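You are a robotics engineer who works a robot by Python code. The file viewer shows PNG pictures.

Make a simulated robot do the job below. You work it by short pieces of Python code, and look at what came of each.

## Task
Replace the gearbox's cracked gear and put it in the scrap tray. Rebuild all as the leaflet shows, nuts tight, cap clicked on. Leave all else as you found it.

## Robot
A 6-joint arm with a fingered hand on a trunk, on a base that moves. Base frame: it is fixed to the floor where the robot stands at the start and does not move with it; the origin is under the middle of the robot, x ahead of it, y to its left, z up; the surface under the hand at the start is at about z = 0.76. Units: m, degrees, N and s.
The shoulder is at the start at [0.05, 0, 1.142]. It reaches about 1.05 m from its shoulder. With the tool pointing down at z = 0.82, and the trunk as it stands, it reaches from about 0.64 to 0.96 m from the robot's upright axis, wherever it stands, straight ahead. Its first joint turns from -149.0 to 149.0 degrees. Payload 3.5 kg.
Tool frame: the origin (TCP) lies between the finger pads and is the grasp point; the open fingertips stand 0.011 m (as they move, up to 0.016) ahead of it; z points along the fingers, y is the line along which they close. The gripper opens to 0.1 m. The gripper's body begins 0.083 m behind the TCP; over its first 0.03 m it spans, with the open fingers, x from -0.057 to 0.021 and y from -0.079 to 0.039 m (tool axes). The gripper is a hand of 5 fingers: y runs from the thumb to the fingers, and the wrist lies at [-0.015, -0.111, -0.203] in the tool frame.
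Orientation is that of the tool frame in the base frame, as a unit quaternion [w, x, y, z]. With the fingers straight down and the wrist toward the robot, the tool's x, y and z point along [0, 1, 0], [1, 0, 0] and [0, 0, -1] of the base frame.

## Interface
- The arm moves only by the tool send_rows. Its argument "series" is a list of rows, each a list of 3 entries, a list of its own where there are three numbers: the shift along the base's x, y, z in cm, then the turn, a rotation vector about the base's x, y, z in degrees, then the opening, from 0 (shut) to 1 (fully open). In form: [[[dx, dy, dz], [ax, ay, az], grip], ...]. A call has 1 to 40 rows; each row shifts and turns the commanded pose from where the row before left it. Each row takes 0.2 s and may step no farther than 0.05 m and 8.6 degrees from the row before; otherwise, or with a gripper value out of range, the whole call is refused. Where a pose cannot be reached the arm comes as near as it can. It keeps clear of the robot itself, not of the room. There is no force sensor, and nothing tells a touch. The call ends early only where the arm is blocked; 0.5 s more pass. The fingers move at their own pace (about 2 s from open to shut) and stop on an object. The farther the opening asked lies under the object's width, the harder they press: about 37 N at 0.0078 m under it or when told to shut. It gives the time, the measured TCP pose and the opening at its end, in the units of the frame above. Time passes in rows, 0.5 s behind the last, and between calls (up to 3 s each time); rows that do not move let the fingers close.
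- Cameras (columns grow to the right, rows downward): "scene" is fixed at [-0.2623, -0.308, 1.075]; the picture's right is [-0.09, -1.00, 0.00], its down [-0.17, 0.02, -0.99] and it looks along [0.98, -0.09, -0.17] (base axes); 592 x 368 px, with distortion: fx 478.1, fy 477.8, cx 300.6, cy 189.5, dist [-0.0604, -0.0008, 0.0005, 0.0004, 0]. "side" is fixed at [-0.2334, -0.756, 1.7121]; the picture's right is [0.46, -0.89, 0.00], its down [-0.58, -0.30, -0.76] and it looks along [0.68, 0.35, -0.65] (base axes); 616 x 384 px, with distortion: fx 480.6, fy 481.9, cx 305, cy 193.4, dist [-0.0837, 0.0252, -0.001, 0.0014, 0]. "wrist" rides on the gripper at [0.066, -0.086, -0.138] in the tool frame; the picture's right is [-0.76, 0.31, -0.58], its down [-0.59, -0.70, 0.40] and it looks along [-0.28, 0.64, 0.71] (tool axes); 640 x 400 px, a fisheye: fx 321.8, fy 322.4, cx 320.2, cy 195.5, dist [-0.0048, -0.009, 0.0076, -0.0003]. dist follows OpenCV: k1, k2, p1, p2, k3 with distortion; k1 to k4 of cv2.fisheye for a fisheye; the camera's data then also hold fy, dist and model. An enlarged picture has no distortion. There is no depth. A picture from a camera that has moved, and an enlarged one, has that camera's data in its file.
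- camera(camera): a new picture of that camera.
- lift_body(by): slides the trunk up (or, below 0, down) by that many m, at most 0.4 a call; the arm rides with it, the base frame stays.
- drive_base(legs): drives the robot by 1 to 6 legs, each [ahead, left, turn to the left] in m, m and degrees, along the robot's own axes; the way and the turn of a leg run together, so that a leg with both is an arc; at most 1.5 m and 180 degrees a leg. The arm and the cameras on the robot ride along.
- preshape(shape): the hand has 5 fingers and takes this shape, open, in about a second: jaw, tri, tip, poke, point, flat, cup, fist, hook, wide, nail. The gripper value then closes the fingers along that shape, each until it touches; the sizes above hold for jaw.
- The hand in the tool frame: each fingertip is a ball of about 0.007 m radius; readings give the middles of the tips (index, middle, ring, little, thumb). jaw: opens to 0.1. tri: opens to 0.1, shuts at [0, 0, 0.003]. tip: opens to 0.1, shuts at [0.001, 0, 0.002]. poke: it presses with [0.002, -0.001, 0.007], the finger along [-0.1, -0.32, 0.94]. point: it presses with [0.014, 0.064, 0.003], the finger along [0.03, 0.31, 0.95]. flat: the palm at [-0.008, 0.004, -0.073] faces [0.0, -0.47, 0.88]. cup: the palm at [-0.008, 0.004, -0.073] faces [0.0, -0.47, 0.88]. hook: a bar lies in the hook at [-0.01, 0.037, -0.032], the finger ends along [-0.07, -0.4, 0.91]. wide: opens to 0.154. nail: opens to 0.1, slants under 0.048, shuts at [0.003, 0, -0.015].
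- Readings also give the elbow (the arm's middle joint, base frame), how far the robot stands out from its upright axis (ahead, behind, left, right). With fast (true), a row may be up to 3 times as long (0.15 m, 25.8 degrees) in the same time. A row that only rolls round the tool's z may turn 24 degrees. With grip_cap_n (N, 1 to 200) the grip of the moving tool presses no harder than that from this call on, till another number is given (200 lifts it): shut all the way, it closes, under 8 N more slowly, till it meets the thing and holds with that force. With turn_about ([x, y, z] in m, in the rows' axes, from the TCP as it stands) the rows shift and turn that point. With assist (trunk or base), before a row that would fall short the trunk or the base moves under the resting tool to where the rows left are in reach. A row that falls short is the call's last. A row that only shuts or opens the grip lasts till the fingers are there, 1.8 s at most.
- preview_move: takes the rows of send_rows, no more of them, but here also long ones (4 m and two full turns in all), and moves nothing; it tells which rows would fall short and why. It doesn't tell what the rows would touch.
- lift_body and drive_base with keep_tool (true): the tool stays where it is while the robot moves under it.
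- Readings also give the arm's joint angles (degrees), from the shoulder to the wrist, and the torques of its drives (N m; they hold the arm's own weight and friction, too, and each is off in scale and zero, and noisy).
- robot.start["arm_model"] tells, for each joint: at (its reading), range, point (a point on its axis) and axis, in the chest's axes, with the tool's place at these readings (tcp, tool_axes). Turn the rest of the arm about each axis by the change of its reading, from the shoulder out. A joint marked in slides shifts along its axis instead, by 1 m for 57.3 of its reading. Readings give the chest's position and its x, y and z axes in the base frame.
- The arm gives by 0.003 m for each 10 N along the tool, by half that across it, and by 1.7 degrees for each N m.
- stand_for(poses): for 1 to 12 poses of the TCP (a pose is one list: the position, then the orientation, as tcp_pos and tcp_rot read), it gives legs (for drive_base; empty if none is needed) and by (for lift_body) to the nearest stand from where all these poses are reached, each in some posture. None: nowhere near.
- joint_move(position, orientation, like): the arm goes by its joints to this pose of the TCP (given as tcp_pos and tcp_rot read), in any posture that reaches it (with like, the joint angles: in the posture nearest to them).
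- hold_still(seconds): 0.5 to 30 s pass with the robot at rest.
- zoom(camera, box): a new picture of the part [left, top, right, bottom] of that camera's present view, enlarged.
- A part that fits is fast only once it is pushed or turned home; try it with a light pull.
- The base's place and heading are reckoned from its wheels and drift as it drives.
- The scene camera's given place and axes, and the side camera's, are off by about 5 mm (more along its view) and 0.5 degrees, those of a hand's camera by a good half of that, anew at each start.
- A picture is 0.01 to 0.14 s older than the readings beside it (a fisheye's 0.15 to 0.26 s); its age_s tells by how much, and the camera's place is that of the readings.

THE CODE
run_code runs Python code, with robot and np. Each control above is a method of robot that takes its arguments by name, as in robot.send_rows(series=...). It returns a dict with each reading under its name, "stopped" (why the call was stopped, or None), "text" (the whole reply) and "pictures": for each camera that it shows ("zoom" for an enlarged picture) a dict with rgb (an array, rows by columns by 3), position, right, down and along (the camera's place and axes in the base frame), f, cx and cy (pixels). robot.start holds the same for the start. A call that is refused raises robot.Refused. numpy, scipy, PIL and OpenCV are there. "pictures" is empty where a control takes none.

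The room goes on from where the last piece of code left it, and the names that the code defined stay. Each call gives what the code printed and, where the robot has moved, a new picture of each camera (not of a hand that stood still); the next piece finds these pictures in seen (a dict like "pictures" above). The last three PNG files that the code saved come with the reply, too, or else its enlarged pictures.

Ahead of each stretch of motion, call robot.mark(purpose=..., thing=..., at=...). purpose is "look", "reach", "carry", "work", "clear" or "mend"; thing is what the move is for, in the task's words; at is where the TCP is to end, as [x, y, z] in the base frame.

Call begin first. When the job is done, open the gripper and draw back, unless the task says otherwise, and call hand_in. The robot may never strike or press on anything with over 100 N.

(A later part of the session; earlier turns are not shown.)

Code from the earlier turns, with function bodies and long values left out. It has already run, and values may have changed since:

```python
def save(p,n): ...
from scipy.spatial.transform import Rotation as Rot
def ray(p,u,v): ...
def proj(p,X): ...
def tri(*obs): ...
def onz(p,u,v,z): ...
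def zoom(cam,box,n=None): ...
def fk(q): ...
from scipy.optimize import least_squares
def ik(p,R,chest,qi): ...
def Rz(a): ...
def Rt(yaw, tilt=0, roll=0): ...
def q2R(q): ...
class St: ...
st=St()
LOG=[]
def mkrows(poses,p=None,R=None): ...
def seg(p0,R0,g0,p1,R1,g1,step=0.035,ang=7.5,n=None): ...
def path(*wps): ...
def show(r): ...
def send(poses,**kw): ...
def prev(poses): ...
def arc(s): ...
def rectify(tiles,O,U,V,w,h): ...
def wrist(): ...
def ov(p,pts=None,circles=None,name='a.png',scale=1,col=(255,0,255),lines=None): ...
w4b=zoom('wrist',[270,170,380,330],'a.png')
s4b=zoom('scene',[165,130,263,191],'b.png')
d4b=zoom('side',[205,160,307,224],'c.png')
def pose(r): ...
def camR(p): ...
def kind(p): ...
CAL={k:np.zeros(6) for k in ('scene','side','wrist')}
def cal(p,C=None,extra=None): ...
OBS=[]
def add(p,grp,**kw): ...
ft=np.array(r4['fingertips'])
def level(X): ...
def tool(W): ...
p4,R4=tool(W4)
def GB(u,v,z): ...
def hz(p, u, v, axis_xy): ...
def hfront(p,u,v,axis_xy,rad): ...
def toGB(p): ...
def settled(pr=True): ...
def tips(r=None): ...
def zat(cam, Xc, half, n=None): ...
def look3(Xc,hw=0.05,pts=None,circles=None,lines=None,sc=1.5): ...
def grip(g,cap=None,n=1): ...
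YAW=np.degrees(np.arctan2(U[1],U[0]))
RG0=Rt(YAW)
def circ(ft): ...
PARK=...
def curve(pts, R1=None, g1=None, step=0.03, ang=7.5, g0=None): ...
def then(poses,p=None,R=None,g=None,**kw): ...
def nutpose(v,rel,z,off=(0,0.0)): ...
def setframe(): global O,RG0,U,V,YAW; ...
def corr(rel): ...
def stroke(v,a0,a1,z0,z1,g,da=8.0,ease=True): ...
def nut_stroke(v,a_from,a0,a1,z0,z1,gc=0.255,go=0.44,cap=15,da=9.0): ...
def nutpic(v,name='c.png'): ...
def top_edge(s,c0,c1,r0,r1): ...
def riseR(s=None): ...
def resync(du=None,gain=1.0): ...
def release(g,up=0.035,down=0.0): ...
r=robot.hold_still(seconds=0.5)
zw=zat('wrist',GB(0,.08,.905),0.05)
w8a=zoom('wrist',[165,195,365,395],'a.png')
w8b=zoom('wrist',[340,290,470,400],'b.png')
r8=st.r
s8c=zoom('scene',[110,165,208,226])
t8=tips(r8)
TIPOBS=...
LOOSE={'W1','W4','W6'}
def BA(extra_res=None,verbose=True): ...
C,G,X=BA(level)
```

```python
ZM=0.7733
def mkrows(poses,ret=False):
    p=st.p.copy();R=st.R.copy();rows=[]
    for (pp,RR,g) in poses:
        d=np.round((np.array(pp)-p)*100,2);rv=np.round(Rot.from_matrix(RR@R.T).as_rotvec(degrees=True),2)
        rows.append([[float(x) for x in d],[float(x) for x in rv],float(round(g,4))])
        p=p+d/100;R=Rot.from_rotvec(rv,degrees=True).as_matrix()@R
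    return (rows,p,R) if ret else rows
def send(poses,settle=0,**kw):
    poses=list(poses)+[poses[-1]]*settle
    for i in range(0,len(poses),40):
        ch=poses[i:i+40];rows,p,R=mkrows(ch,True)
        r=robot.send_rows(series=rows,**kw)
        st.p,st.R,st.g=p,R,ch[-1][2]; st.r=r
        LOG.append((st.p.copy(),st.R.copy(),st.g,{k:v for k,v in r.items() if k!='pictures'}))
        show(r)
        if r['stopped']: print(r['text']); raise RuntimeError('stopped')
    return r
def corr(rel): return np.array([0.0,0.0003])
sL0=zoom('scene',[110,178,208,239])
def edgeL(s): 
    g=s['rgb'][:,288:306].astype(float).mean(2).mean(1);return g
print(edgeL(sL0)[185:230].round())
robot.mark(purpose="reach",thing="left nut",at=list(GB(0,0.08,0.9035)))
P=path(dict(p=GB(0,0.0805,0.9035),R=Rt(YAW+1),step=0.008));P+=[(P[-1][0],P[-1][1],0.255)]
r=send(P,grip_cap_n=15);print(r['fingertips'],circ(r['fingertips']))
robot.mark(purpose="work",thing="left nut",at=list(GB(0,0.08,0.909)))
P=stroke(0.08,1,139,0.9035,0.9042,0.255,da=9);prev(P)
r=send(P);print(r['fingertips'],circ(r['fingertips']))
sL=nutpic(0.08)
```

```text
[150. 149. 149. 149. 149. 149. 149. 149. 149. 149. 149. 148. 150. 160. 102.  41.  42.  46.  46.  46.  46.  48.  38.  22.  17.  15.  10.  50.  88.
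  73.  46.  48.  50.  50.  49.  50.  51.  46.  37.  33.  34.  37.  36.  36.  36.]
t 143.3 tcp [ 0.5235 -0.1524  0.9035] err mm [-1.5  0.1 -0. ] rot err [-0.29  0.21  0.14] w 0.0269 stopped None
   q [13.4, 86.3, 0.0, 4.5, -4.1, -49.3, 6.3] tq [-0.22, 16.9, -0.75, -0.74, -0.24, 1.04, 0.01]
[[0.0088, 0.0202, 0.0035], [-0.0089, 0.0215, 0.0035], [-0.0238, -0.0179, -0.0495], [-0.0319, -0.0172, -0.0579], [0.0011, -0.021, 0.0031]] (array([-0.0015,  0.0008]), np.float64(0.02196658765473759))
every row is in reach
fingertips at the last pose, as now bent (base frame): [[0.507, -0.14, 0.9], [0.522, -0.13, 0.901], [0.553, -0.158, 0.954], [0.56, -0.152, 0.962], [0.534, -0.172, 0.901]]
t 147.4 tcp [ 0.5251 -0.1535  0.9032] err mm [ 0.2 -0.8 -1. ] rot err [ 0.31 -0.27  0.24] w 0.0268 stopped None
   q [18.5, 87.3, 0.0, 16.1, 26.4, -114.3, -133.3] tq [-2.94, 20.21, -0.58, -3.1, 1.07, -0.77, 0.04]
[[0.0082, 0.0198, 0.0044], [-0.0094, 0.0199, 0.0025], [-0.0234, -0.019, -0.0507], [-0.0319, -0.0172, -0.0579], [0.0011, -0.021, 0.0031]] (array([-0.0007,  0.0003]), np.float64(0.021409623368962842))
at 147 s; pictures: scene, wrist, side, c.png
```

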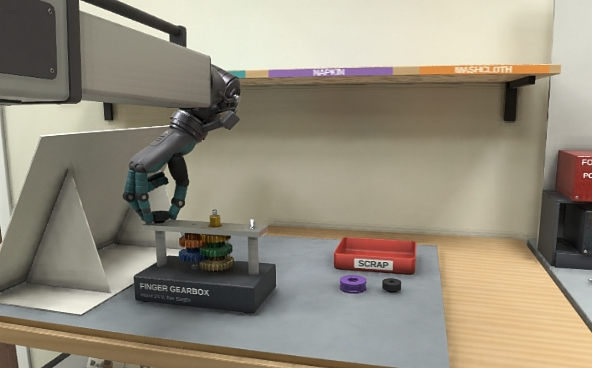

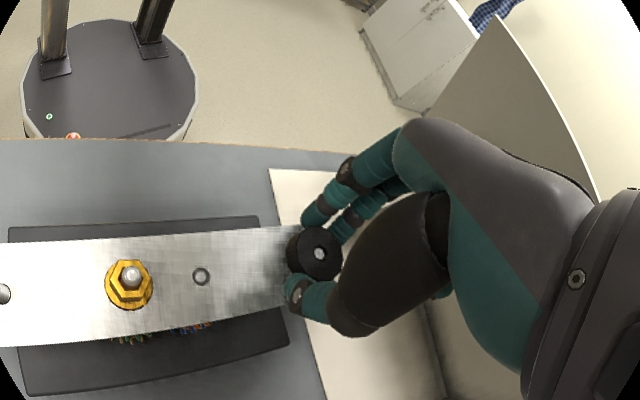

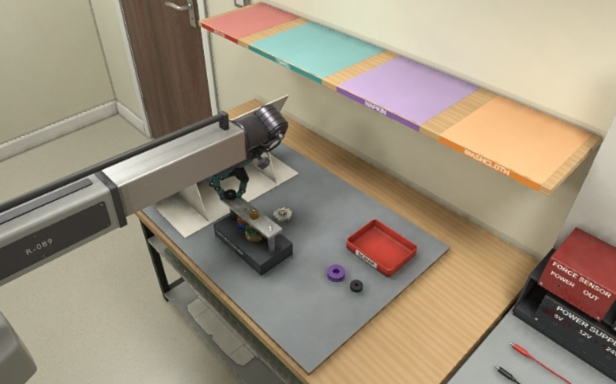

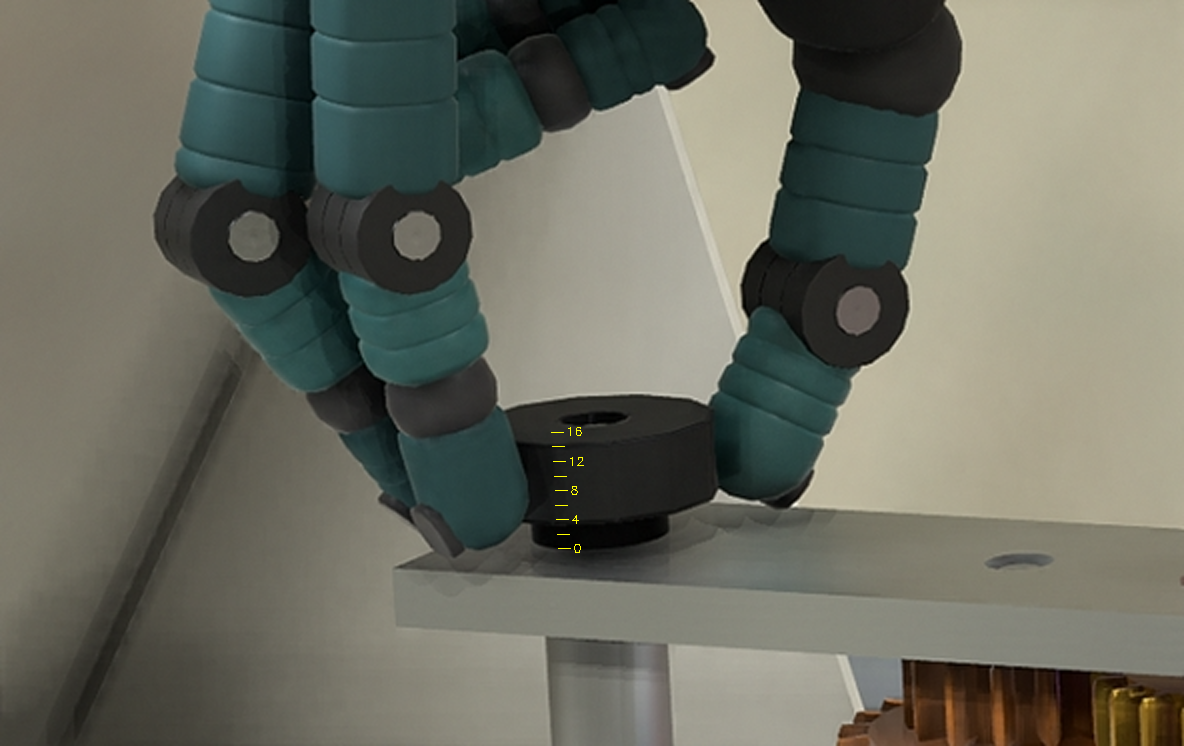

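```python
def riseL(s=None):
    s=s or zoom('scene',[110,178,208,239]);return (top_edge(sL0,290,308,175,240)-top_edge(s,290,308,160,240))/3.68
def corr(rel): return np.array([0.0003,np.interp(rel,[0,139],[0.0002,-0.0004])])
last=riseL(sL);print('rise',last)
for k in range(9):
    z0=0.9038+last*0.001
    r=nut_stroke(0.08,139,1,139,z0,z0+0.0008,go=0.42)
    sL=nutpic(0.08);h=riseL(sL);print('rise',round(h,2),circ(r['fingertips']))
    d=h-last;last=h
    if abs(d-0.45)>0.35 or h>4.2: break
```

```text
rise 0.37446539346138197
t 151.9 tcp [ 0.5239 -0.1528  0.9045] err mm [-1.3  0.1  0.3] rot err [-0.19 -0.13 -0.11] w 0.0314 stopped None
   q [13.5, 86.4, 0.0, 4.5, -4.0, -49.5, 6.4] tq [-0.69, 16.57, -0.66, -1.41, -0.05, 1.03, 0.07]
t 156.0 tcp [ 0.5262 -0.1558  0.9039] err mm [ 1.2 -2.3 -1.1] rot err [ 0.17 -0.19 -0.01] w 0.0279 stopped None
   q [18.5, 87.4, 0.0, 16.1, 26.4, -114.3, -133.1] tq [-1.37, 19.56, -0.59, -3.81, 0.45, -1.0, 0.16]
rise 0.88 (array([-0.0012,  0.0004]), np.float64(0.021226247389323806))
t 160.7 tcp [ 0.5249 -0.1535  0.9054] err mm [-0.3 -0.6  0.7] rot err [-0.19 -0.13 -0.11] w 0.0299 stopped None
   q [13.5, 86.5, 0.0, 4.5, -3.9, -49.5, 6.3] tq [-0.89, 16.59, -0.53, -1.27, -0.04, 1.04, 0.06]
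t 164.9 tcp [ 0.5245 -0.1549  0.9044] err mm [-0.5 -1.4 -1.1] rot err [ 0.22  0.06 -0.01] w 0.0279 stopped None
   q [18.5, 87.4, 0.0, 16.1, 26.2, -114.4, -133.1] tq [-1.06, 20.23, -0.56, -2.45, 0.51, -0.81, 0.15]
rise 1.28 (array([0.0006, 0.0004]), np.float64(0.02159360243787523))
t 169.6 tcp [ 0.5248 -0.1526  0.9058] err mm [-0.4  0.3  0.7] rot err [-0.19 -0.13 -0.11] w 0.0256 stopped None
   q [13.5, 86.5, 0.0, 4.5, -4.0, -49.5, 6.5] tq [-0.97, 17.48, -0.53, -2.06, -0.05, 0.8, 0.07]
t 173.7 tcp [ 0.5239 -0.1558  0.9042] err mm [-1.1 -2.3 -1.7] rot err [ 0.03 -0.11 -0.12] w 0.026 stopped None
   q [18.5, 87.5, 0.0, 16.1, 26.1, -114.3, -133.1] tq [0.07, 20.93, -0.7, -1.36, 0.2, -0.61, 0.11]
rise 1.73 (array([-0.0005,  0.0004]), np.float64(0.021231640905595303))
t 178.4 tcp [ 0.5253 -0.1538  0.9058] err mm [ 0.1 -0.9  0.3] rot err [-0.25 -0.04 -0.2 ] w 0.026 stopped None
   q [13.4, 86.4, 0.0, 4.6, -4.1, -49.4, 6.5] tq [-0.62, 17.07, -0.67, -2.04, -0.1, 1.08, 0.07]
t 182.5 tcp [ 0.5253 -0.1536  0.9049] err mm [ 0.3 -0.1 -1.4] rot err [ 0.17 -0.19 -0.12] w 0.0278 stopped None
   q [18.6, 87.4, 0.0, 16.0, 26.4, -114.1, -133.2] tq [0.76, 20.58, -0.65, -1.26, -0.07, -0.68, 0.14]
rise 2.2 (array([-0.0027, -0.0003]), np.float64(0.021558380786607236))
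t 187.4 tcp [ 0.5252 -0.1534  0.9045] err mm [ 0.  -0.5 -1.5] rot err [-0.3  -0.36 -0.11] w 0.0274 stopped None
   q [13.5, 86.5, 0.0, 4.6, -4.0, -49.5, 6.4] tq [-0.5, 17.85, -0.66, 0.03, -0.08, 1.25, 0.08]
t 191.5 tcp [ 0.5261 -0.1534  0.9064] err mm [ 1.1  0.1 -0.4] rot err [ 0.53 -0.22  0.1 ] w 0.0262 stopped None
   q [18.6, 87.5, 0.0, 16.1, 26.5, -114.5, -133.2] tq [0.82, 19.75, -0.6, -2.12, -0.2, -0.83, 0.16]
rise 2.6 (array([-0.0002,  0.0002]), np.float64(0.02110740549111234))
t 196.4 tcp [ 0.524  -0.1536  0.9056] err mm [-1.2 -0.7 -0.8] rot err [-0.37 -0.27 -0.11] w 0.026 stopped None
   q [13.5, 86.5, 0.0, 4.5, -4.1, -49.4, 6.3] tq [-1.23, 17.06, -0.68, -1.34, 0.05, 0.93, 0.1]
t 200.5 tcp [ 0.5256 -0.1525  0.9063] err mm [ 0.6  1.  -0.9] rot err [ 0.2  -0.3  -0.01] w 0.0282 stopped None
   q [18.5, 87.5, 0.0, 16.1, 26.5, -114.3, -133.1] tq [-0.23, 18.95, -0.63, -2.36, 0.1, -0.53, 0.13]
rise 3.09 (array([ 0.001, -0.   ]), np.float64(0.021835409972917056))
t 205.2 tcp [ 0.5232 -0.1532  0.9063] err mm [-2.  -0.3 -0.6] rot err [-0.19 -0.13 -0.11] w 0.0281 stopped None
   q [13.5, 86.6, 0.0, 4.5, -4.0, -49.6, 6.2] tq [-0.72, 17.06, -0.75, -0.41, 0.12, 1.36, 0.05]
t 209.3 tcp [ 0.5258 -0.1538  0.9063] err mm [ 0.8 -0.3 -1.4] rot err [ 0.06 -0.22  0.1 ] w 0.0254 stopped None
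   q [18.5, 87.6, 0.0, 16.1, 26.2, -114.4, -133.1] tq [0.77, 20.29, -0.75, -1.93, -0.18, -0.71, 0.17]
rise 3.48 (array([0.0016, 0.0003]), np.float64(0.021639657838674872))
t 214.0 tcp [ 0.5238 -0.154   0.9072] err mm [-1.4 -1.1 -0.1] rot err [-0.25 -0.04 -0.11] w 0.0254 stopped None
   q [13.5, 86.7, 0.0, 4.5, -4.0, -49.6, 6.3] tq [-0.27, 17.57, -0.61, -1.52, -0.11, 1.0, 0.05]
t 218.1 tcp [ 0.5244 -0.1553  0.9069] err mm [-0.6 -1.8 -1.2] rot err [ 0.08  0.14 -0.01] w 0.0266 stopped None
   q [18.5, 87.6, 0.0, 16.2, 26.2, -114.6, -133.0] tq [0.3, 20.68, -0.64, -0.94, 0.12, -0.42, 0.1]
rise 3.98 (array([-0.0017,  0.0009]), np.float64(0.021501335639349518))
t 222.8 tcp [ 0.5243 -0.1552  0.9071] err mm [-0.9 -2.3 -0.7] rot err [-0.21 -0.29  0.05] w 0.0257 stopped None
   q [13.6, 86.6, 0.0, 4.5, -3.7, -49.5, 5.9] tq [-1.48, 17.42, -0.71, -1.87, 0.09, 0.97, 0.09]
t 226.9 tcp [ 0.5246 -0.1552  0.9074] err mm [-0.4 -1.7 -1.2] rot err [ 0.36 -0.02 -0.23] w 0.0273 stopped None
   q [18.6, 87.6, 0.0, 16.1, 26.5, -114.7, -132.9] tq [-0.53, 20.04, -0.63, -2.69, 0.22, -0.82, 0.17]
rise 4.39 (array([-0.0027,  0.0004]), np.float64(0.020489337331561656))
at 227 s; pictures: scene, wrist, side, c.png
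```

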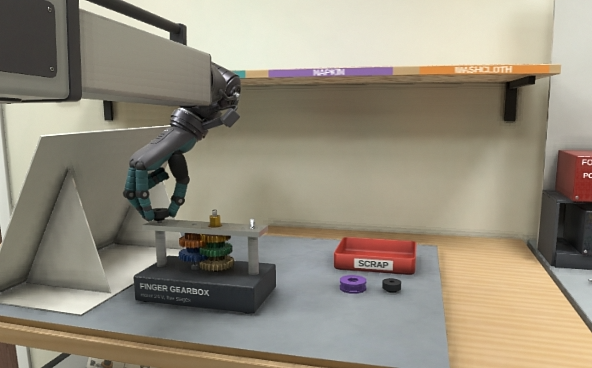

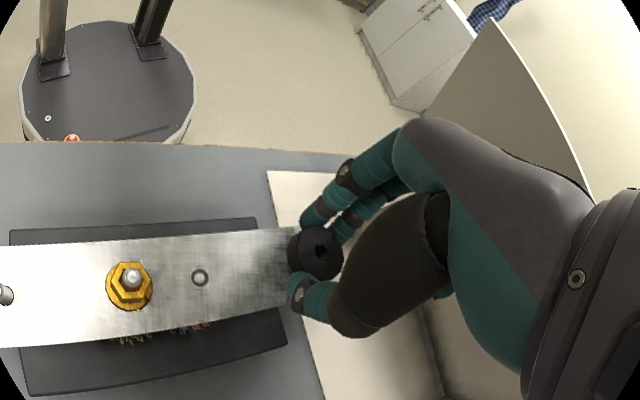

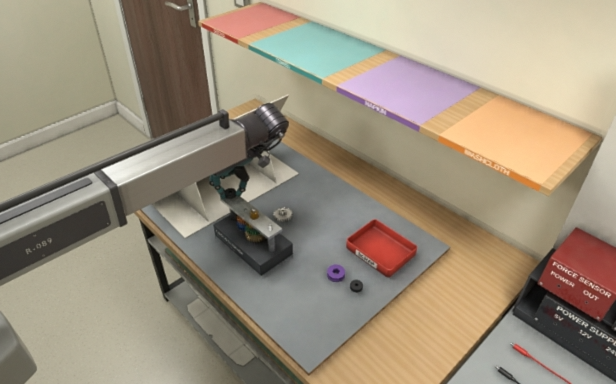

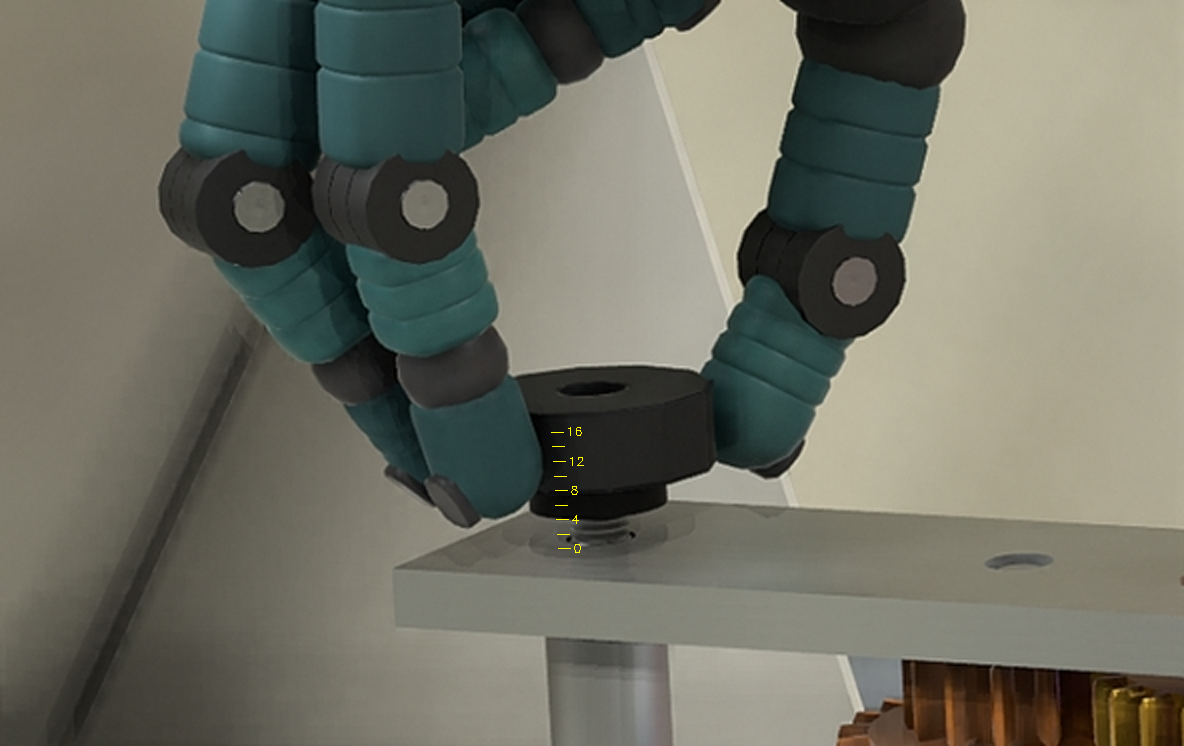

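```python
for k in range(3):
    z0=0.9038+last*0.001
    r=nut_stroke(0.08,139,1,139,z0,z0+0.003,go=0.42)
    sL=nutpic(0.08);h=riseL(sL);print('rise',round(h,2),circ(r['fingertips']))
    d=h-last;last=h
    if abs(d-0.45)>0.35: break
```

```text
t 231.8 tcp [ 0.5244 -0.1533  0.9072] err mm [-0.8 -0.4 -1. ] rot err [-0.44 -0.17 -0.11] w 0.0285 stopped None
   q [13.4, 86.7, 0.0, 4.5, -4.2, -49.6, 6.5] tq [-0.82, 18.06, -0.66, -0.32, 0.01, 1.23, 0.11]
t 235.9 tcp [ 0.525  -0.1536  0.9108] err mm [ 0.  -0.1 -0.4] rot err [ 0.28 -0.16 -0.01] w 0.0258 stopped None
   q [18.5, 87.8, 0.0, 16.1, 26.3, -114.7, -133.1] tq [-0.87, 20.92, -0.69, -0.53, 0.42, -0.47, 0.1]
rise 5.72 (array([-0.0007, -0.0001]), np.float64(0.02122018265749501))
at 236 s; pictures: scene, wrist, side, c.png
```

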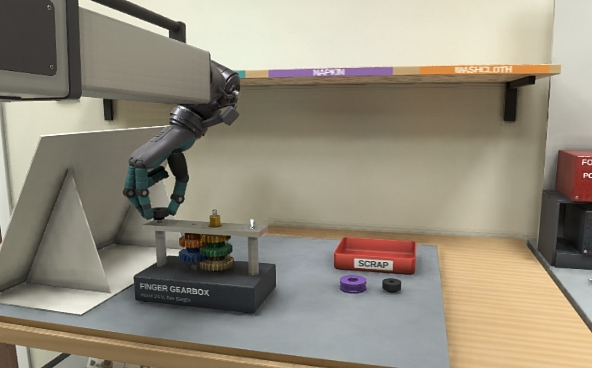

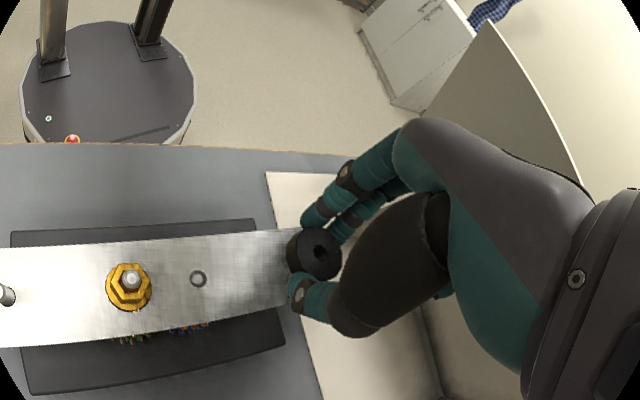

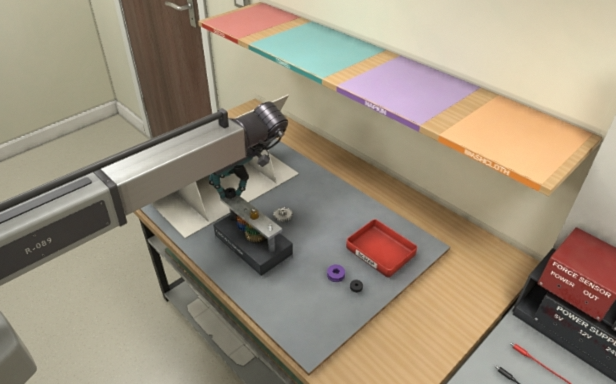

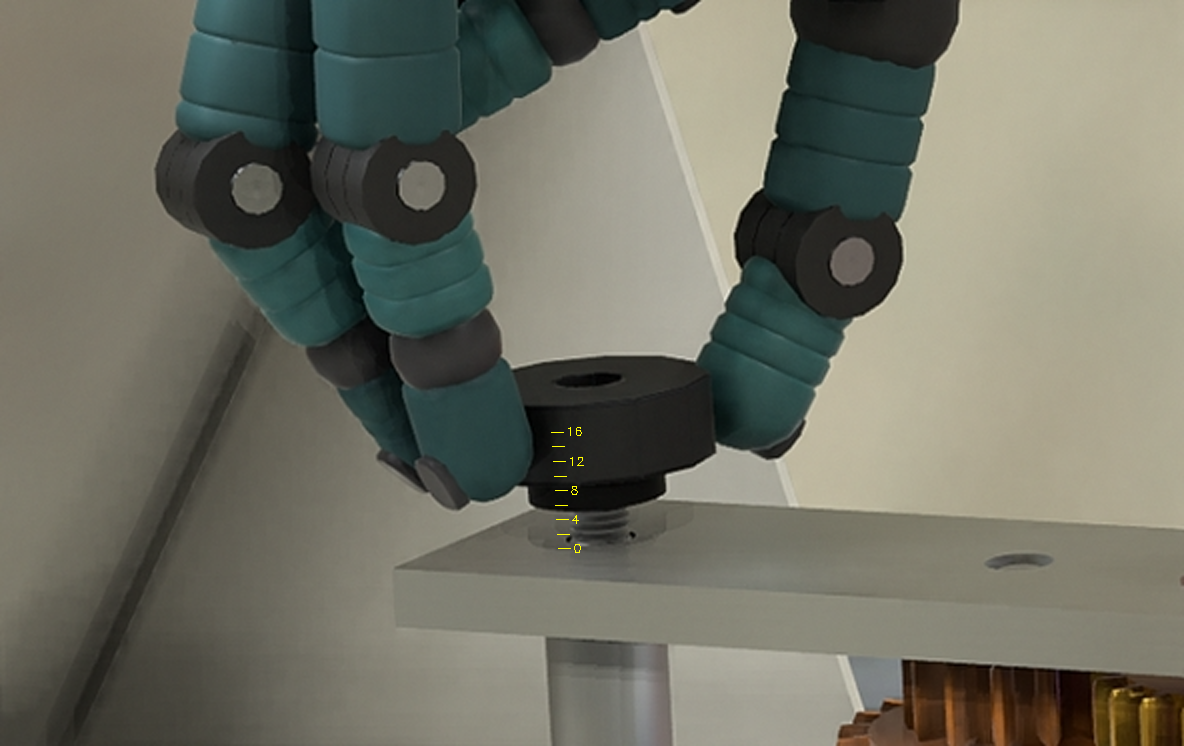

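```python
pk=PARK['nutL']
robot.mark(purpose="carry",thing="left nut",at=list(GB(pk[0],pk[1],0.788)))
P=path(dict(p=st.p+[0,0,0.002],step=0.002),dict(p=st.p+[0,0,0.017],R=Rt(YAW+131),step=0.002));prev(P)
r=send(P);print(r['fingertips'],circ(r['fingertips']))
sL=nutpic(0.08)
```

```text
every row is in reach
fingertips at the last pose, as now bent (base frame): [[0.509, -0.14, 0.924], [0.525, -0.132, 0.924], [0.553, -0.163, 0.983], [0.56, -0.158, 0.99], [0.532, -0.173, 0.925]]
t 238.2 tcp [ 0.5254 -0.154   0.927 ] err mm [ 0.4 -0.5 -1.2] rot err [-0.07 -0.25  0.01] w 0.0251 stopped None
   q [19.4, 89.1, 0.0, 15.5, 29.4, -112.4, -125.5] tq [-0.69, 20.47, -0.71, -0.01, 0.58, -0.28, 0.02]
[[0.0084, 0.0191, 0.0041], [-0.0088, 0.0195, 0.0033], [-0.023, -0.0196, -0.0545], [-0.0324, -0.0185, -0.0619], [0.0001, -0.0213, 0.003]] (array([-0.0007, -0.0001]), np.float64(0.02122018265749501))
at 238 s; pictures: scene, wrist, side, c.png
```

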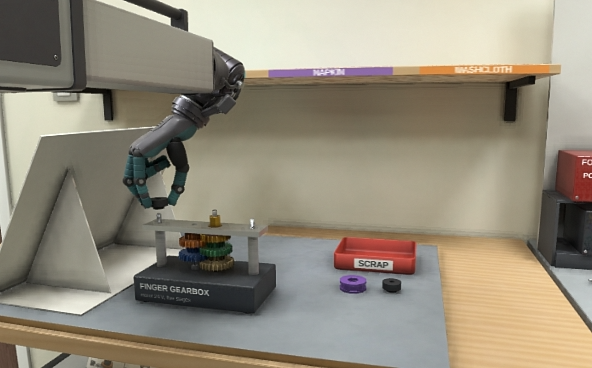

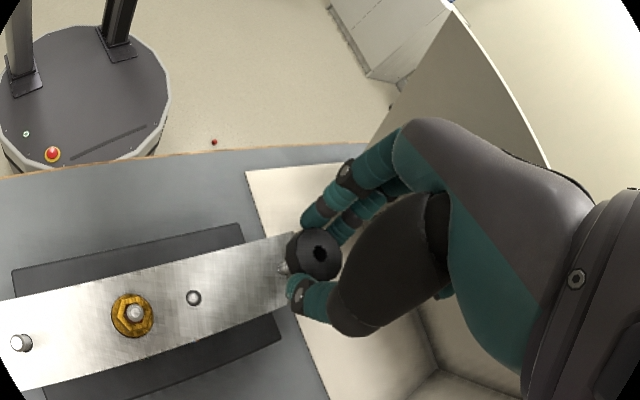

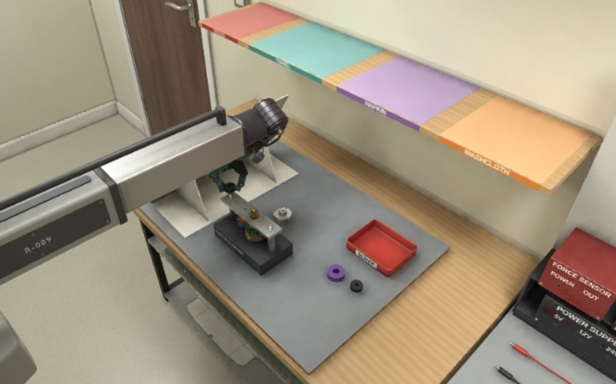

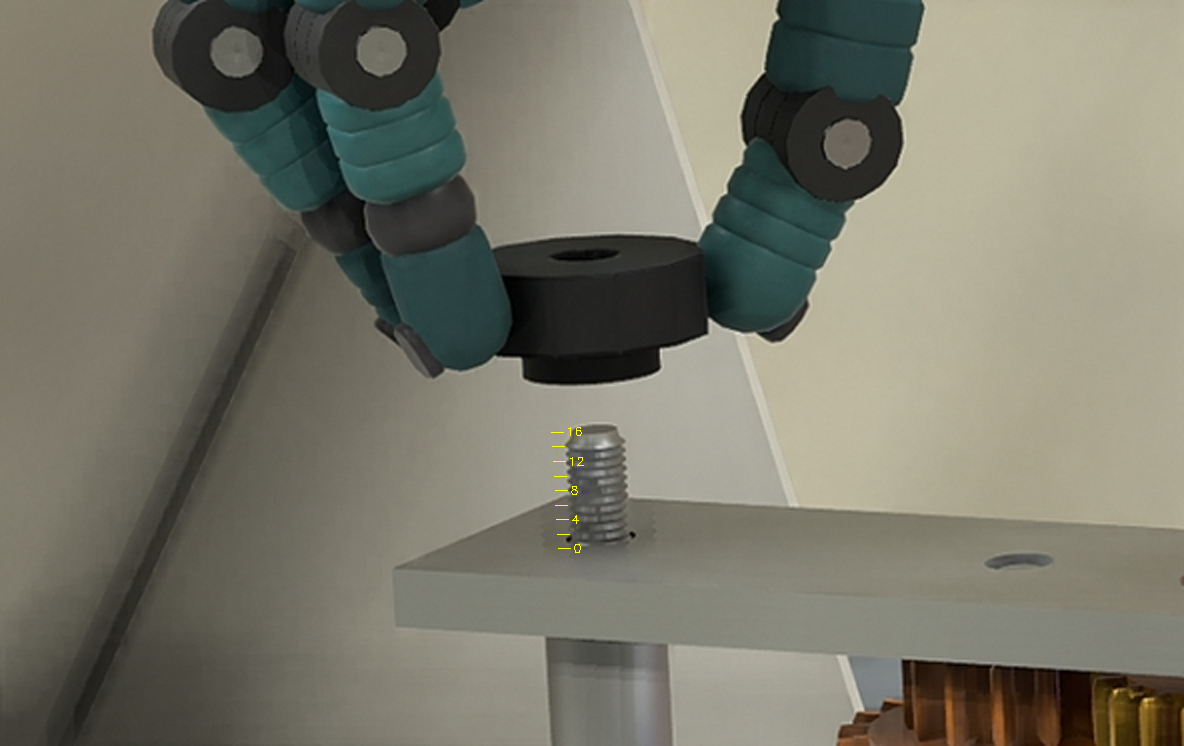

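```python
pk=PARK['nutL']=(0.09,-0.338)
P=curve([GB(0,0.07,0.96),GB(0.05,-0.15,0.965),GB(pk[0],pk[1],0.88),GB(pk[0],pk[1],0.80)],R1=RG0,ang=8.4)
P=then(P,p=GB(pk[0],pk[1],0.7872),step=0.004)
r=send(P)
robot.mark(purpose="clear",thing="left nut",at=list(st.p+[0,0,0.035]))
r=release(0.44)
robot.mark(purpose="reach",thing="plate",at=list(GB(0,0,0.8895)))
P=curve([GB(pk[0]-0.01,pk[1]+0.02,0.92),GB(0.005,-0.06,0.975),GB(0,0.0,0.955),GB(0,0.0,0.91)],g1=0.6)
r=send(P,settle=1)
```

```text
t 243.9 tcp [ 0.4699 -0.5791  0.786 ] err mm [-0.7 -2.  -1.2] rot err [-0.28 -0.2   0.07] w 0.0252 stopped None
   q [48.4, 78.3, 0.0, 15.7, 23.5, -47.0, -40.7] tq [-0.43, 20.21, -0.6, -5.28, 0.19, 0.55, -0.02]
t 246.7 tcp [ 0.4696 -0.5784  0.8216] err mm [-1.  -1.3 -0.6] rot err [-0.44 -0.17  0.07] w 0.0434 stopped None
   q [48.4, 80.9, 0.0, 15.3, 22.6, -49.5, -39.2] tq [-0.8, 21.24, -0.65, -3.69, 0.42, 0.81, 0.05]
t 251.1 tcp [ 0.4985 -0.2266  0.909 ] err mm [ 0.3  1.9 -1. ] rot err [-0.44 -0.17  0.07] w 0.0606 stopped None
   q [21.3, 86.8, 0.0, 4.3, 1.4, -49.6, -2.8] tq [-0.98, 17.46, -0.67, -1.43, -0.01, 0.95, 0.08]
at 251 s; pictures: scene, wrist, side
```

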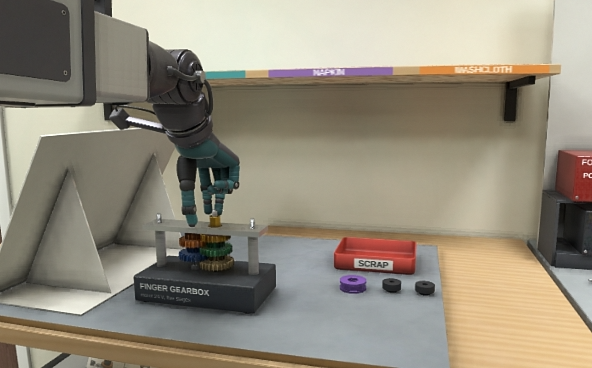

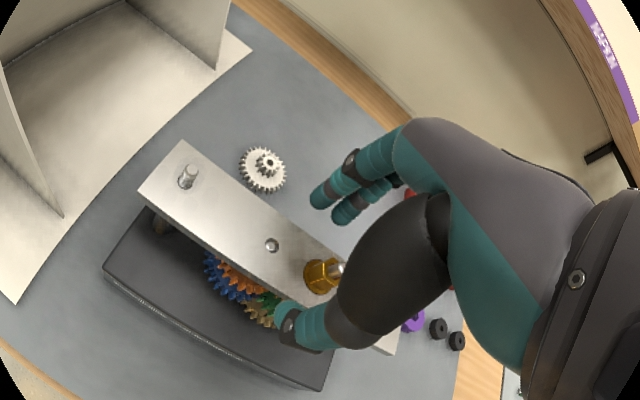

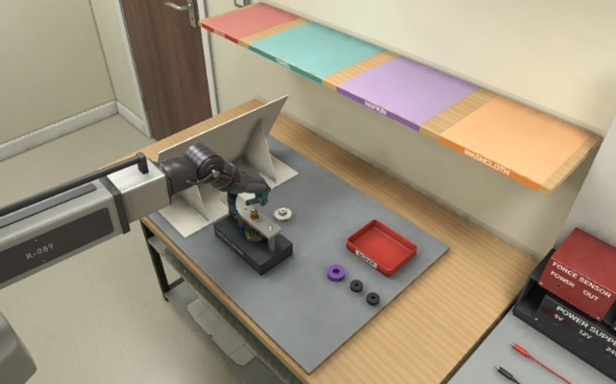

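```python
settled();PL=[X[k] for k in ('pFL','pBL','pBR','pFR','pFL')];look3(GB(0,0,.895),hw=0.07,lines=[PL],pts=list(tips()[[0,1,4]])+[X['shA'],X['shB']]);print([toGB(t) for t in tips()[[0,1,4]]])
```

```text
settled GB [-0.0018  0.0011  0.9104] err(u,v,z) mm [-1.8  1.1  0.4] rot err [-0.42 -0.06  0.03]
[array([0.0356, 0.0097, 0.9063]), array([ 0.0353, -0.0076,  0.9064]), array([-0.0397,  0.0009,  0.9073])]
at 251 s; pictures: a.png, b.png, c.png
```

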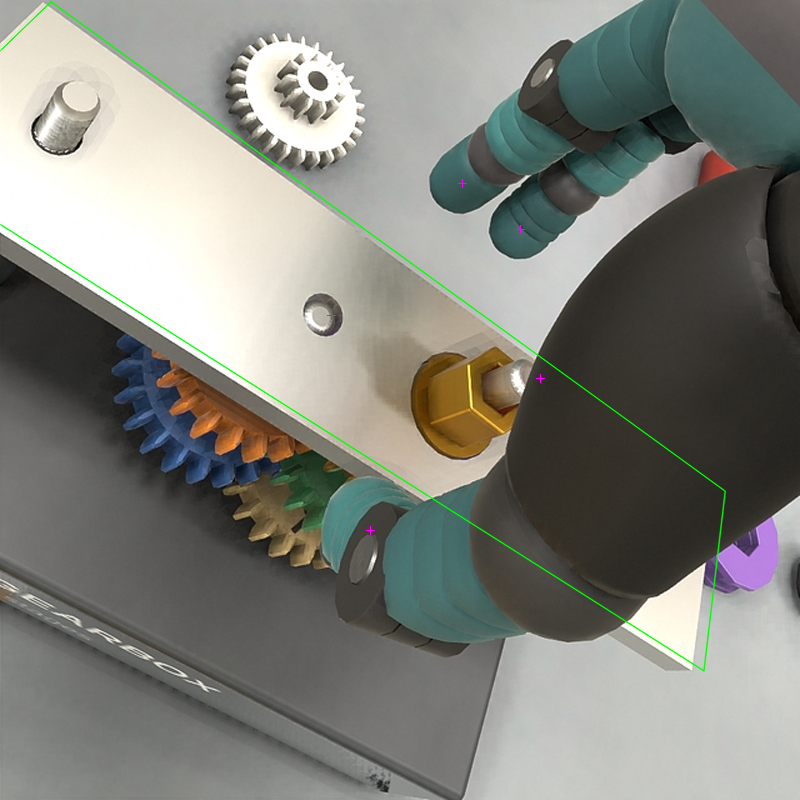

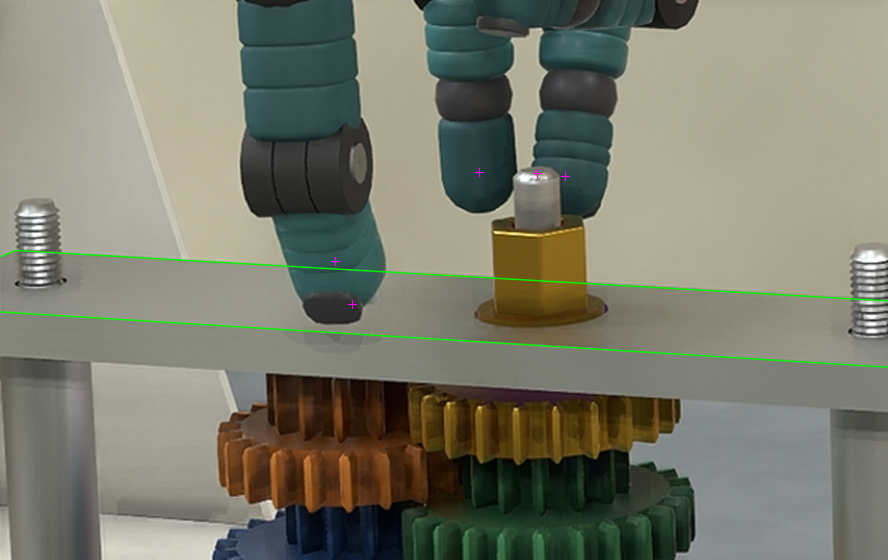

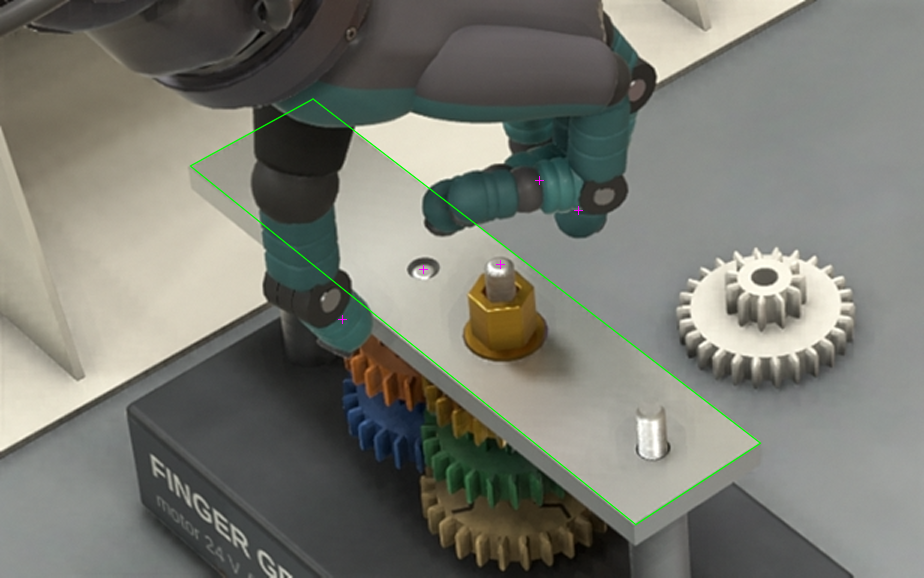

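```python
P=path(dict(p=GB(0.0005,0.0,0.8903),step=0.007));P+=[(P[-1][0],P[-1][1],0.395)]
r=send(P,grip_cap_n=15);print(r['fingertips'])
pk=PARK['plate']
robot.mark(purpose="carry",thing="plate",at=list(GB(pk[0],pk[1],0.785)))
r=send(path(dict(p=st.p+[0,0,0.010],step=0.002)));print(r['fingertips'])
sP=zoom('scene',[135,190,280,250],'a.png')
```

```text
t 253.7 tcp [ 0.498  -0.2288  0.8881] err mm [-0.7 -0.2 -2.2] rot err [-0.44 -0.17  0.07] w 0.04 stopped None
   q [21.4, 84.8, 0.0, 4.4, 1.5, -47.5, -2.9] tq [-0.87, 16.74, -0.64, -4.24, 0.05, 0.46, 0.07]
[[0.0085, 0.0267, 0.0038], [-0.0078, 0.0267, 0.0045], [-0.0225, -0.018, -0.0455], [-0.0312, -0.0161, -0.0545], [0.0004, -0.028, 0.0022]]
t 255.2 tcp [ 0.4979 -0.2279  0.9012] err mm [-0.8  0.7  0.9] rot err [-0.44 -0.17  0.07] w 0.0415 stopped None
   q [21.4, 85.9, 0.0, 4.4, 1.5, -48.7, -2.9] tq [-1.13, 16.86, -0.6, -2.7, -0.02, 0.69, 0.09]
[[0.0085, 0.029, 0.0036], [-0.009, 0.0285, 0.0035], [-0.0244, -0.0165, -0.0408], [-0.033, -0.0161, -0.0497], [0.0, -0.0277, 0.0028]]
at 255 s; pictures: scene, wrist, side, a.png
```

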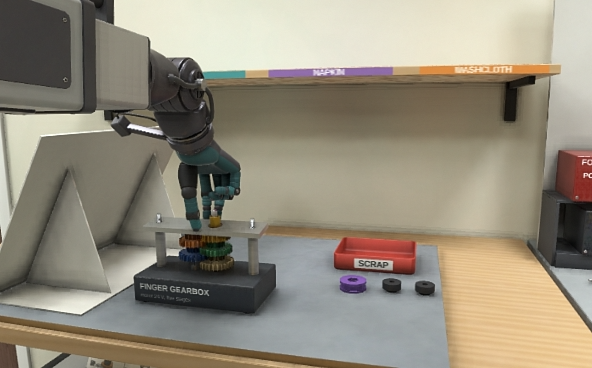

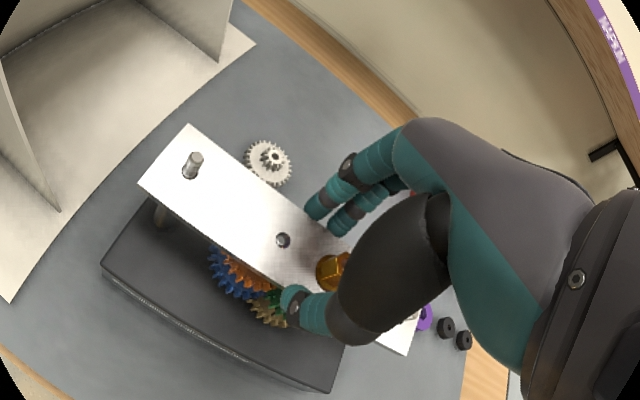

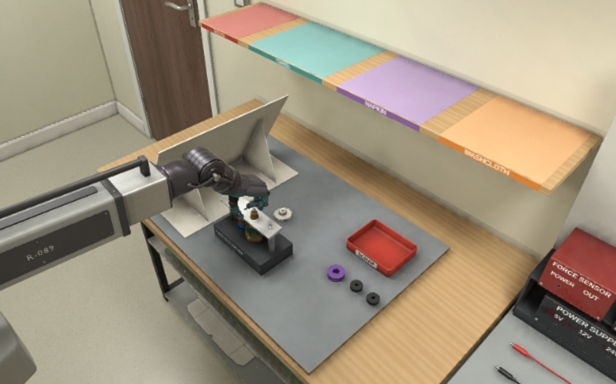

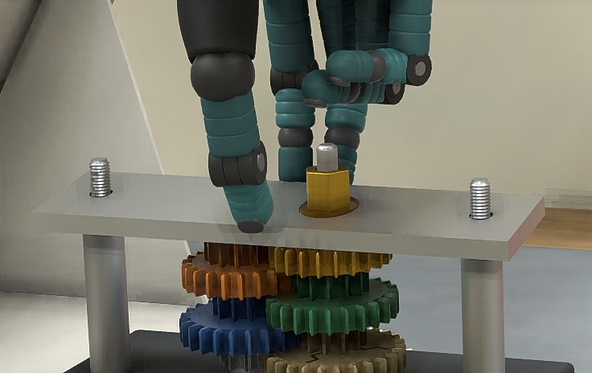

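```python
settled();look3(GB(0,0,.892),hw=0.07,lines=[PL],pts=list(tips()[[0,1,4]]));print([toGB(t) for t in tips()[[0,1,4]]])
```

```text
settled GB [-0.0007 -0.0004  0.9001] err(u,v,z) mm [-1.2 -0.4 -0.2] rot err [-0.48 -0.04  0.1 ]
[array([0.0283, 0.0081, 0.8965]), array([ 0.0279, -0.0094,  0.8968]), array([-0.0283, -0.0005,  0.8972])]
at 255 s; pictures: a.png, b.png, c.png
```

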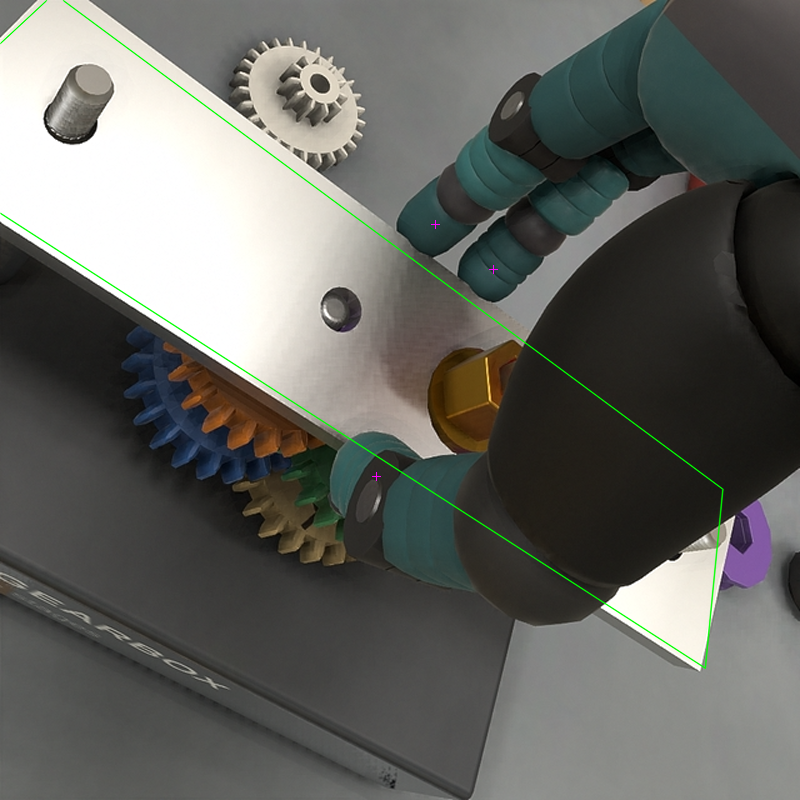

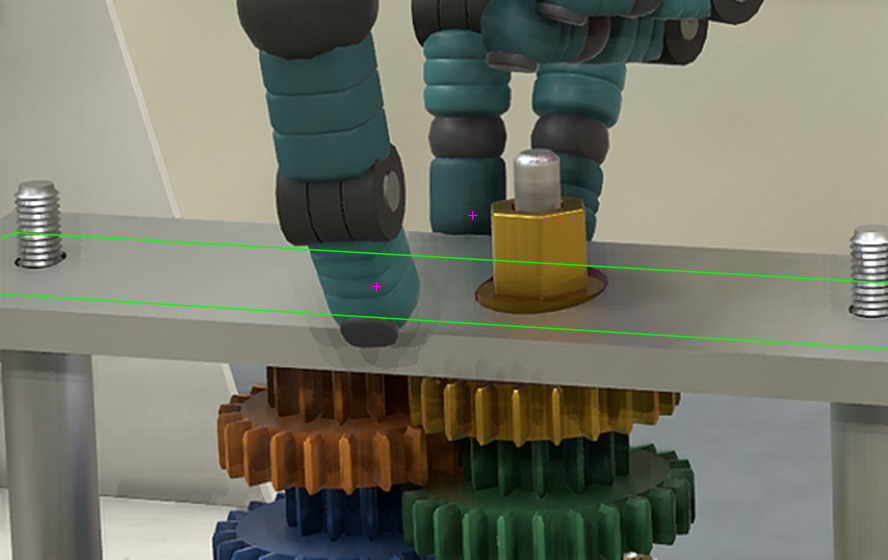

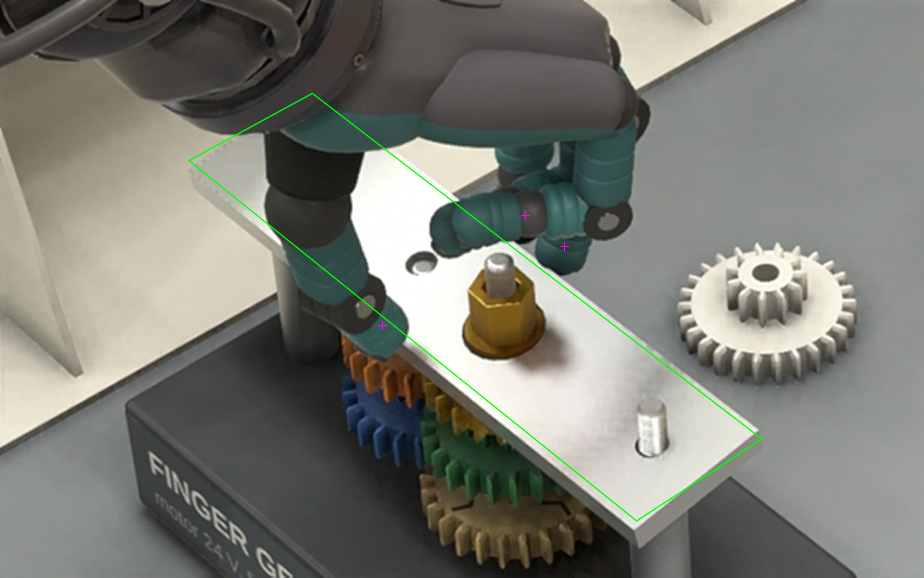

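```python
robot.mark(purpose="mend",thing="plate",at=list(GB(0.001,0.001,0.8885)))
RP=Rt(YAW,tilt=2.0)
r=send(path(dict(p=GB(0.001,0.001,0.8885),R=RP,step=0.003)),settle=1);print(r['fingertips'])
settled();look3(GB(0,0,.89),hw=0.07,lines=[PL],pts=list(tips()[[0,1,4]]));print([toGB(t) for t in tips()[[0,1,4]]])
```

```text
t 257.3 tcp [ 0.4998 -0.2276  0.8872] err mm [ 0.3  0.2 -1.3] rot err [0.02 0.03 0.23] w 0.0408 stopped None
   q [21.5, 84.2, 0.0, 4.2, 2.0, -45.4, -3.1] tq [0.08, 15.83, -0.61, -1.77, -0.11, 1.04, 0.0]
[[0.0087, 0.0278, 0.0033], [-0.0089, 0.0269, 0.0036], [-0.0244, -0.0165, -0.0408], [-0.0325, -0.0159, -0.0491], [0.0005, -0.0283, 0.0031]]
settled GB [-0.0004  0.0001  0.8872] err(u,v,z) mm [-1.4 -0.9 -1.3] rot err [ 0.05  0.3  -0.04]
[array([0.0274, 0.0088, 0.8847]), array([ 0.0265, -0.0088,  0.8844]), array([-0.0286,  0.0007,  0.8832])]
at 257 s; pictures: scene, wrist, side, a.png, b.png, c.png
```

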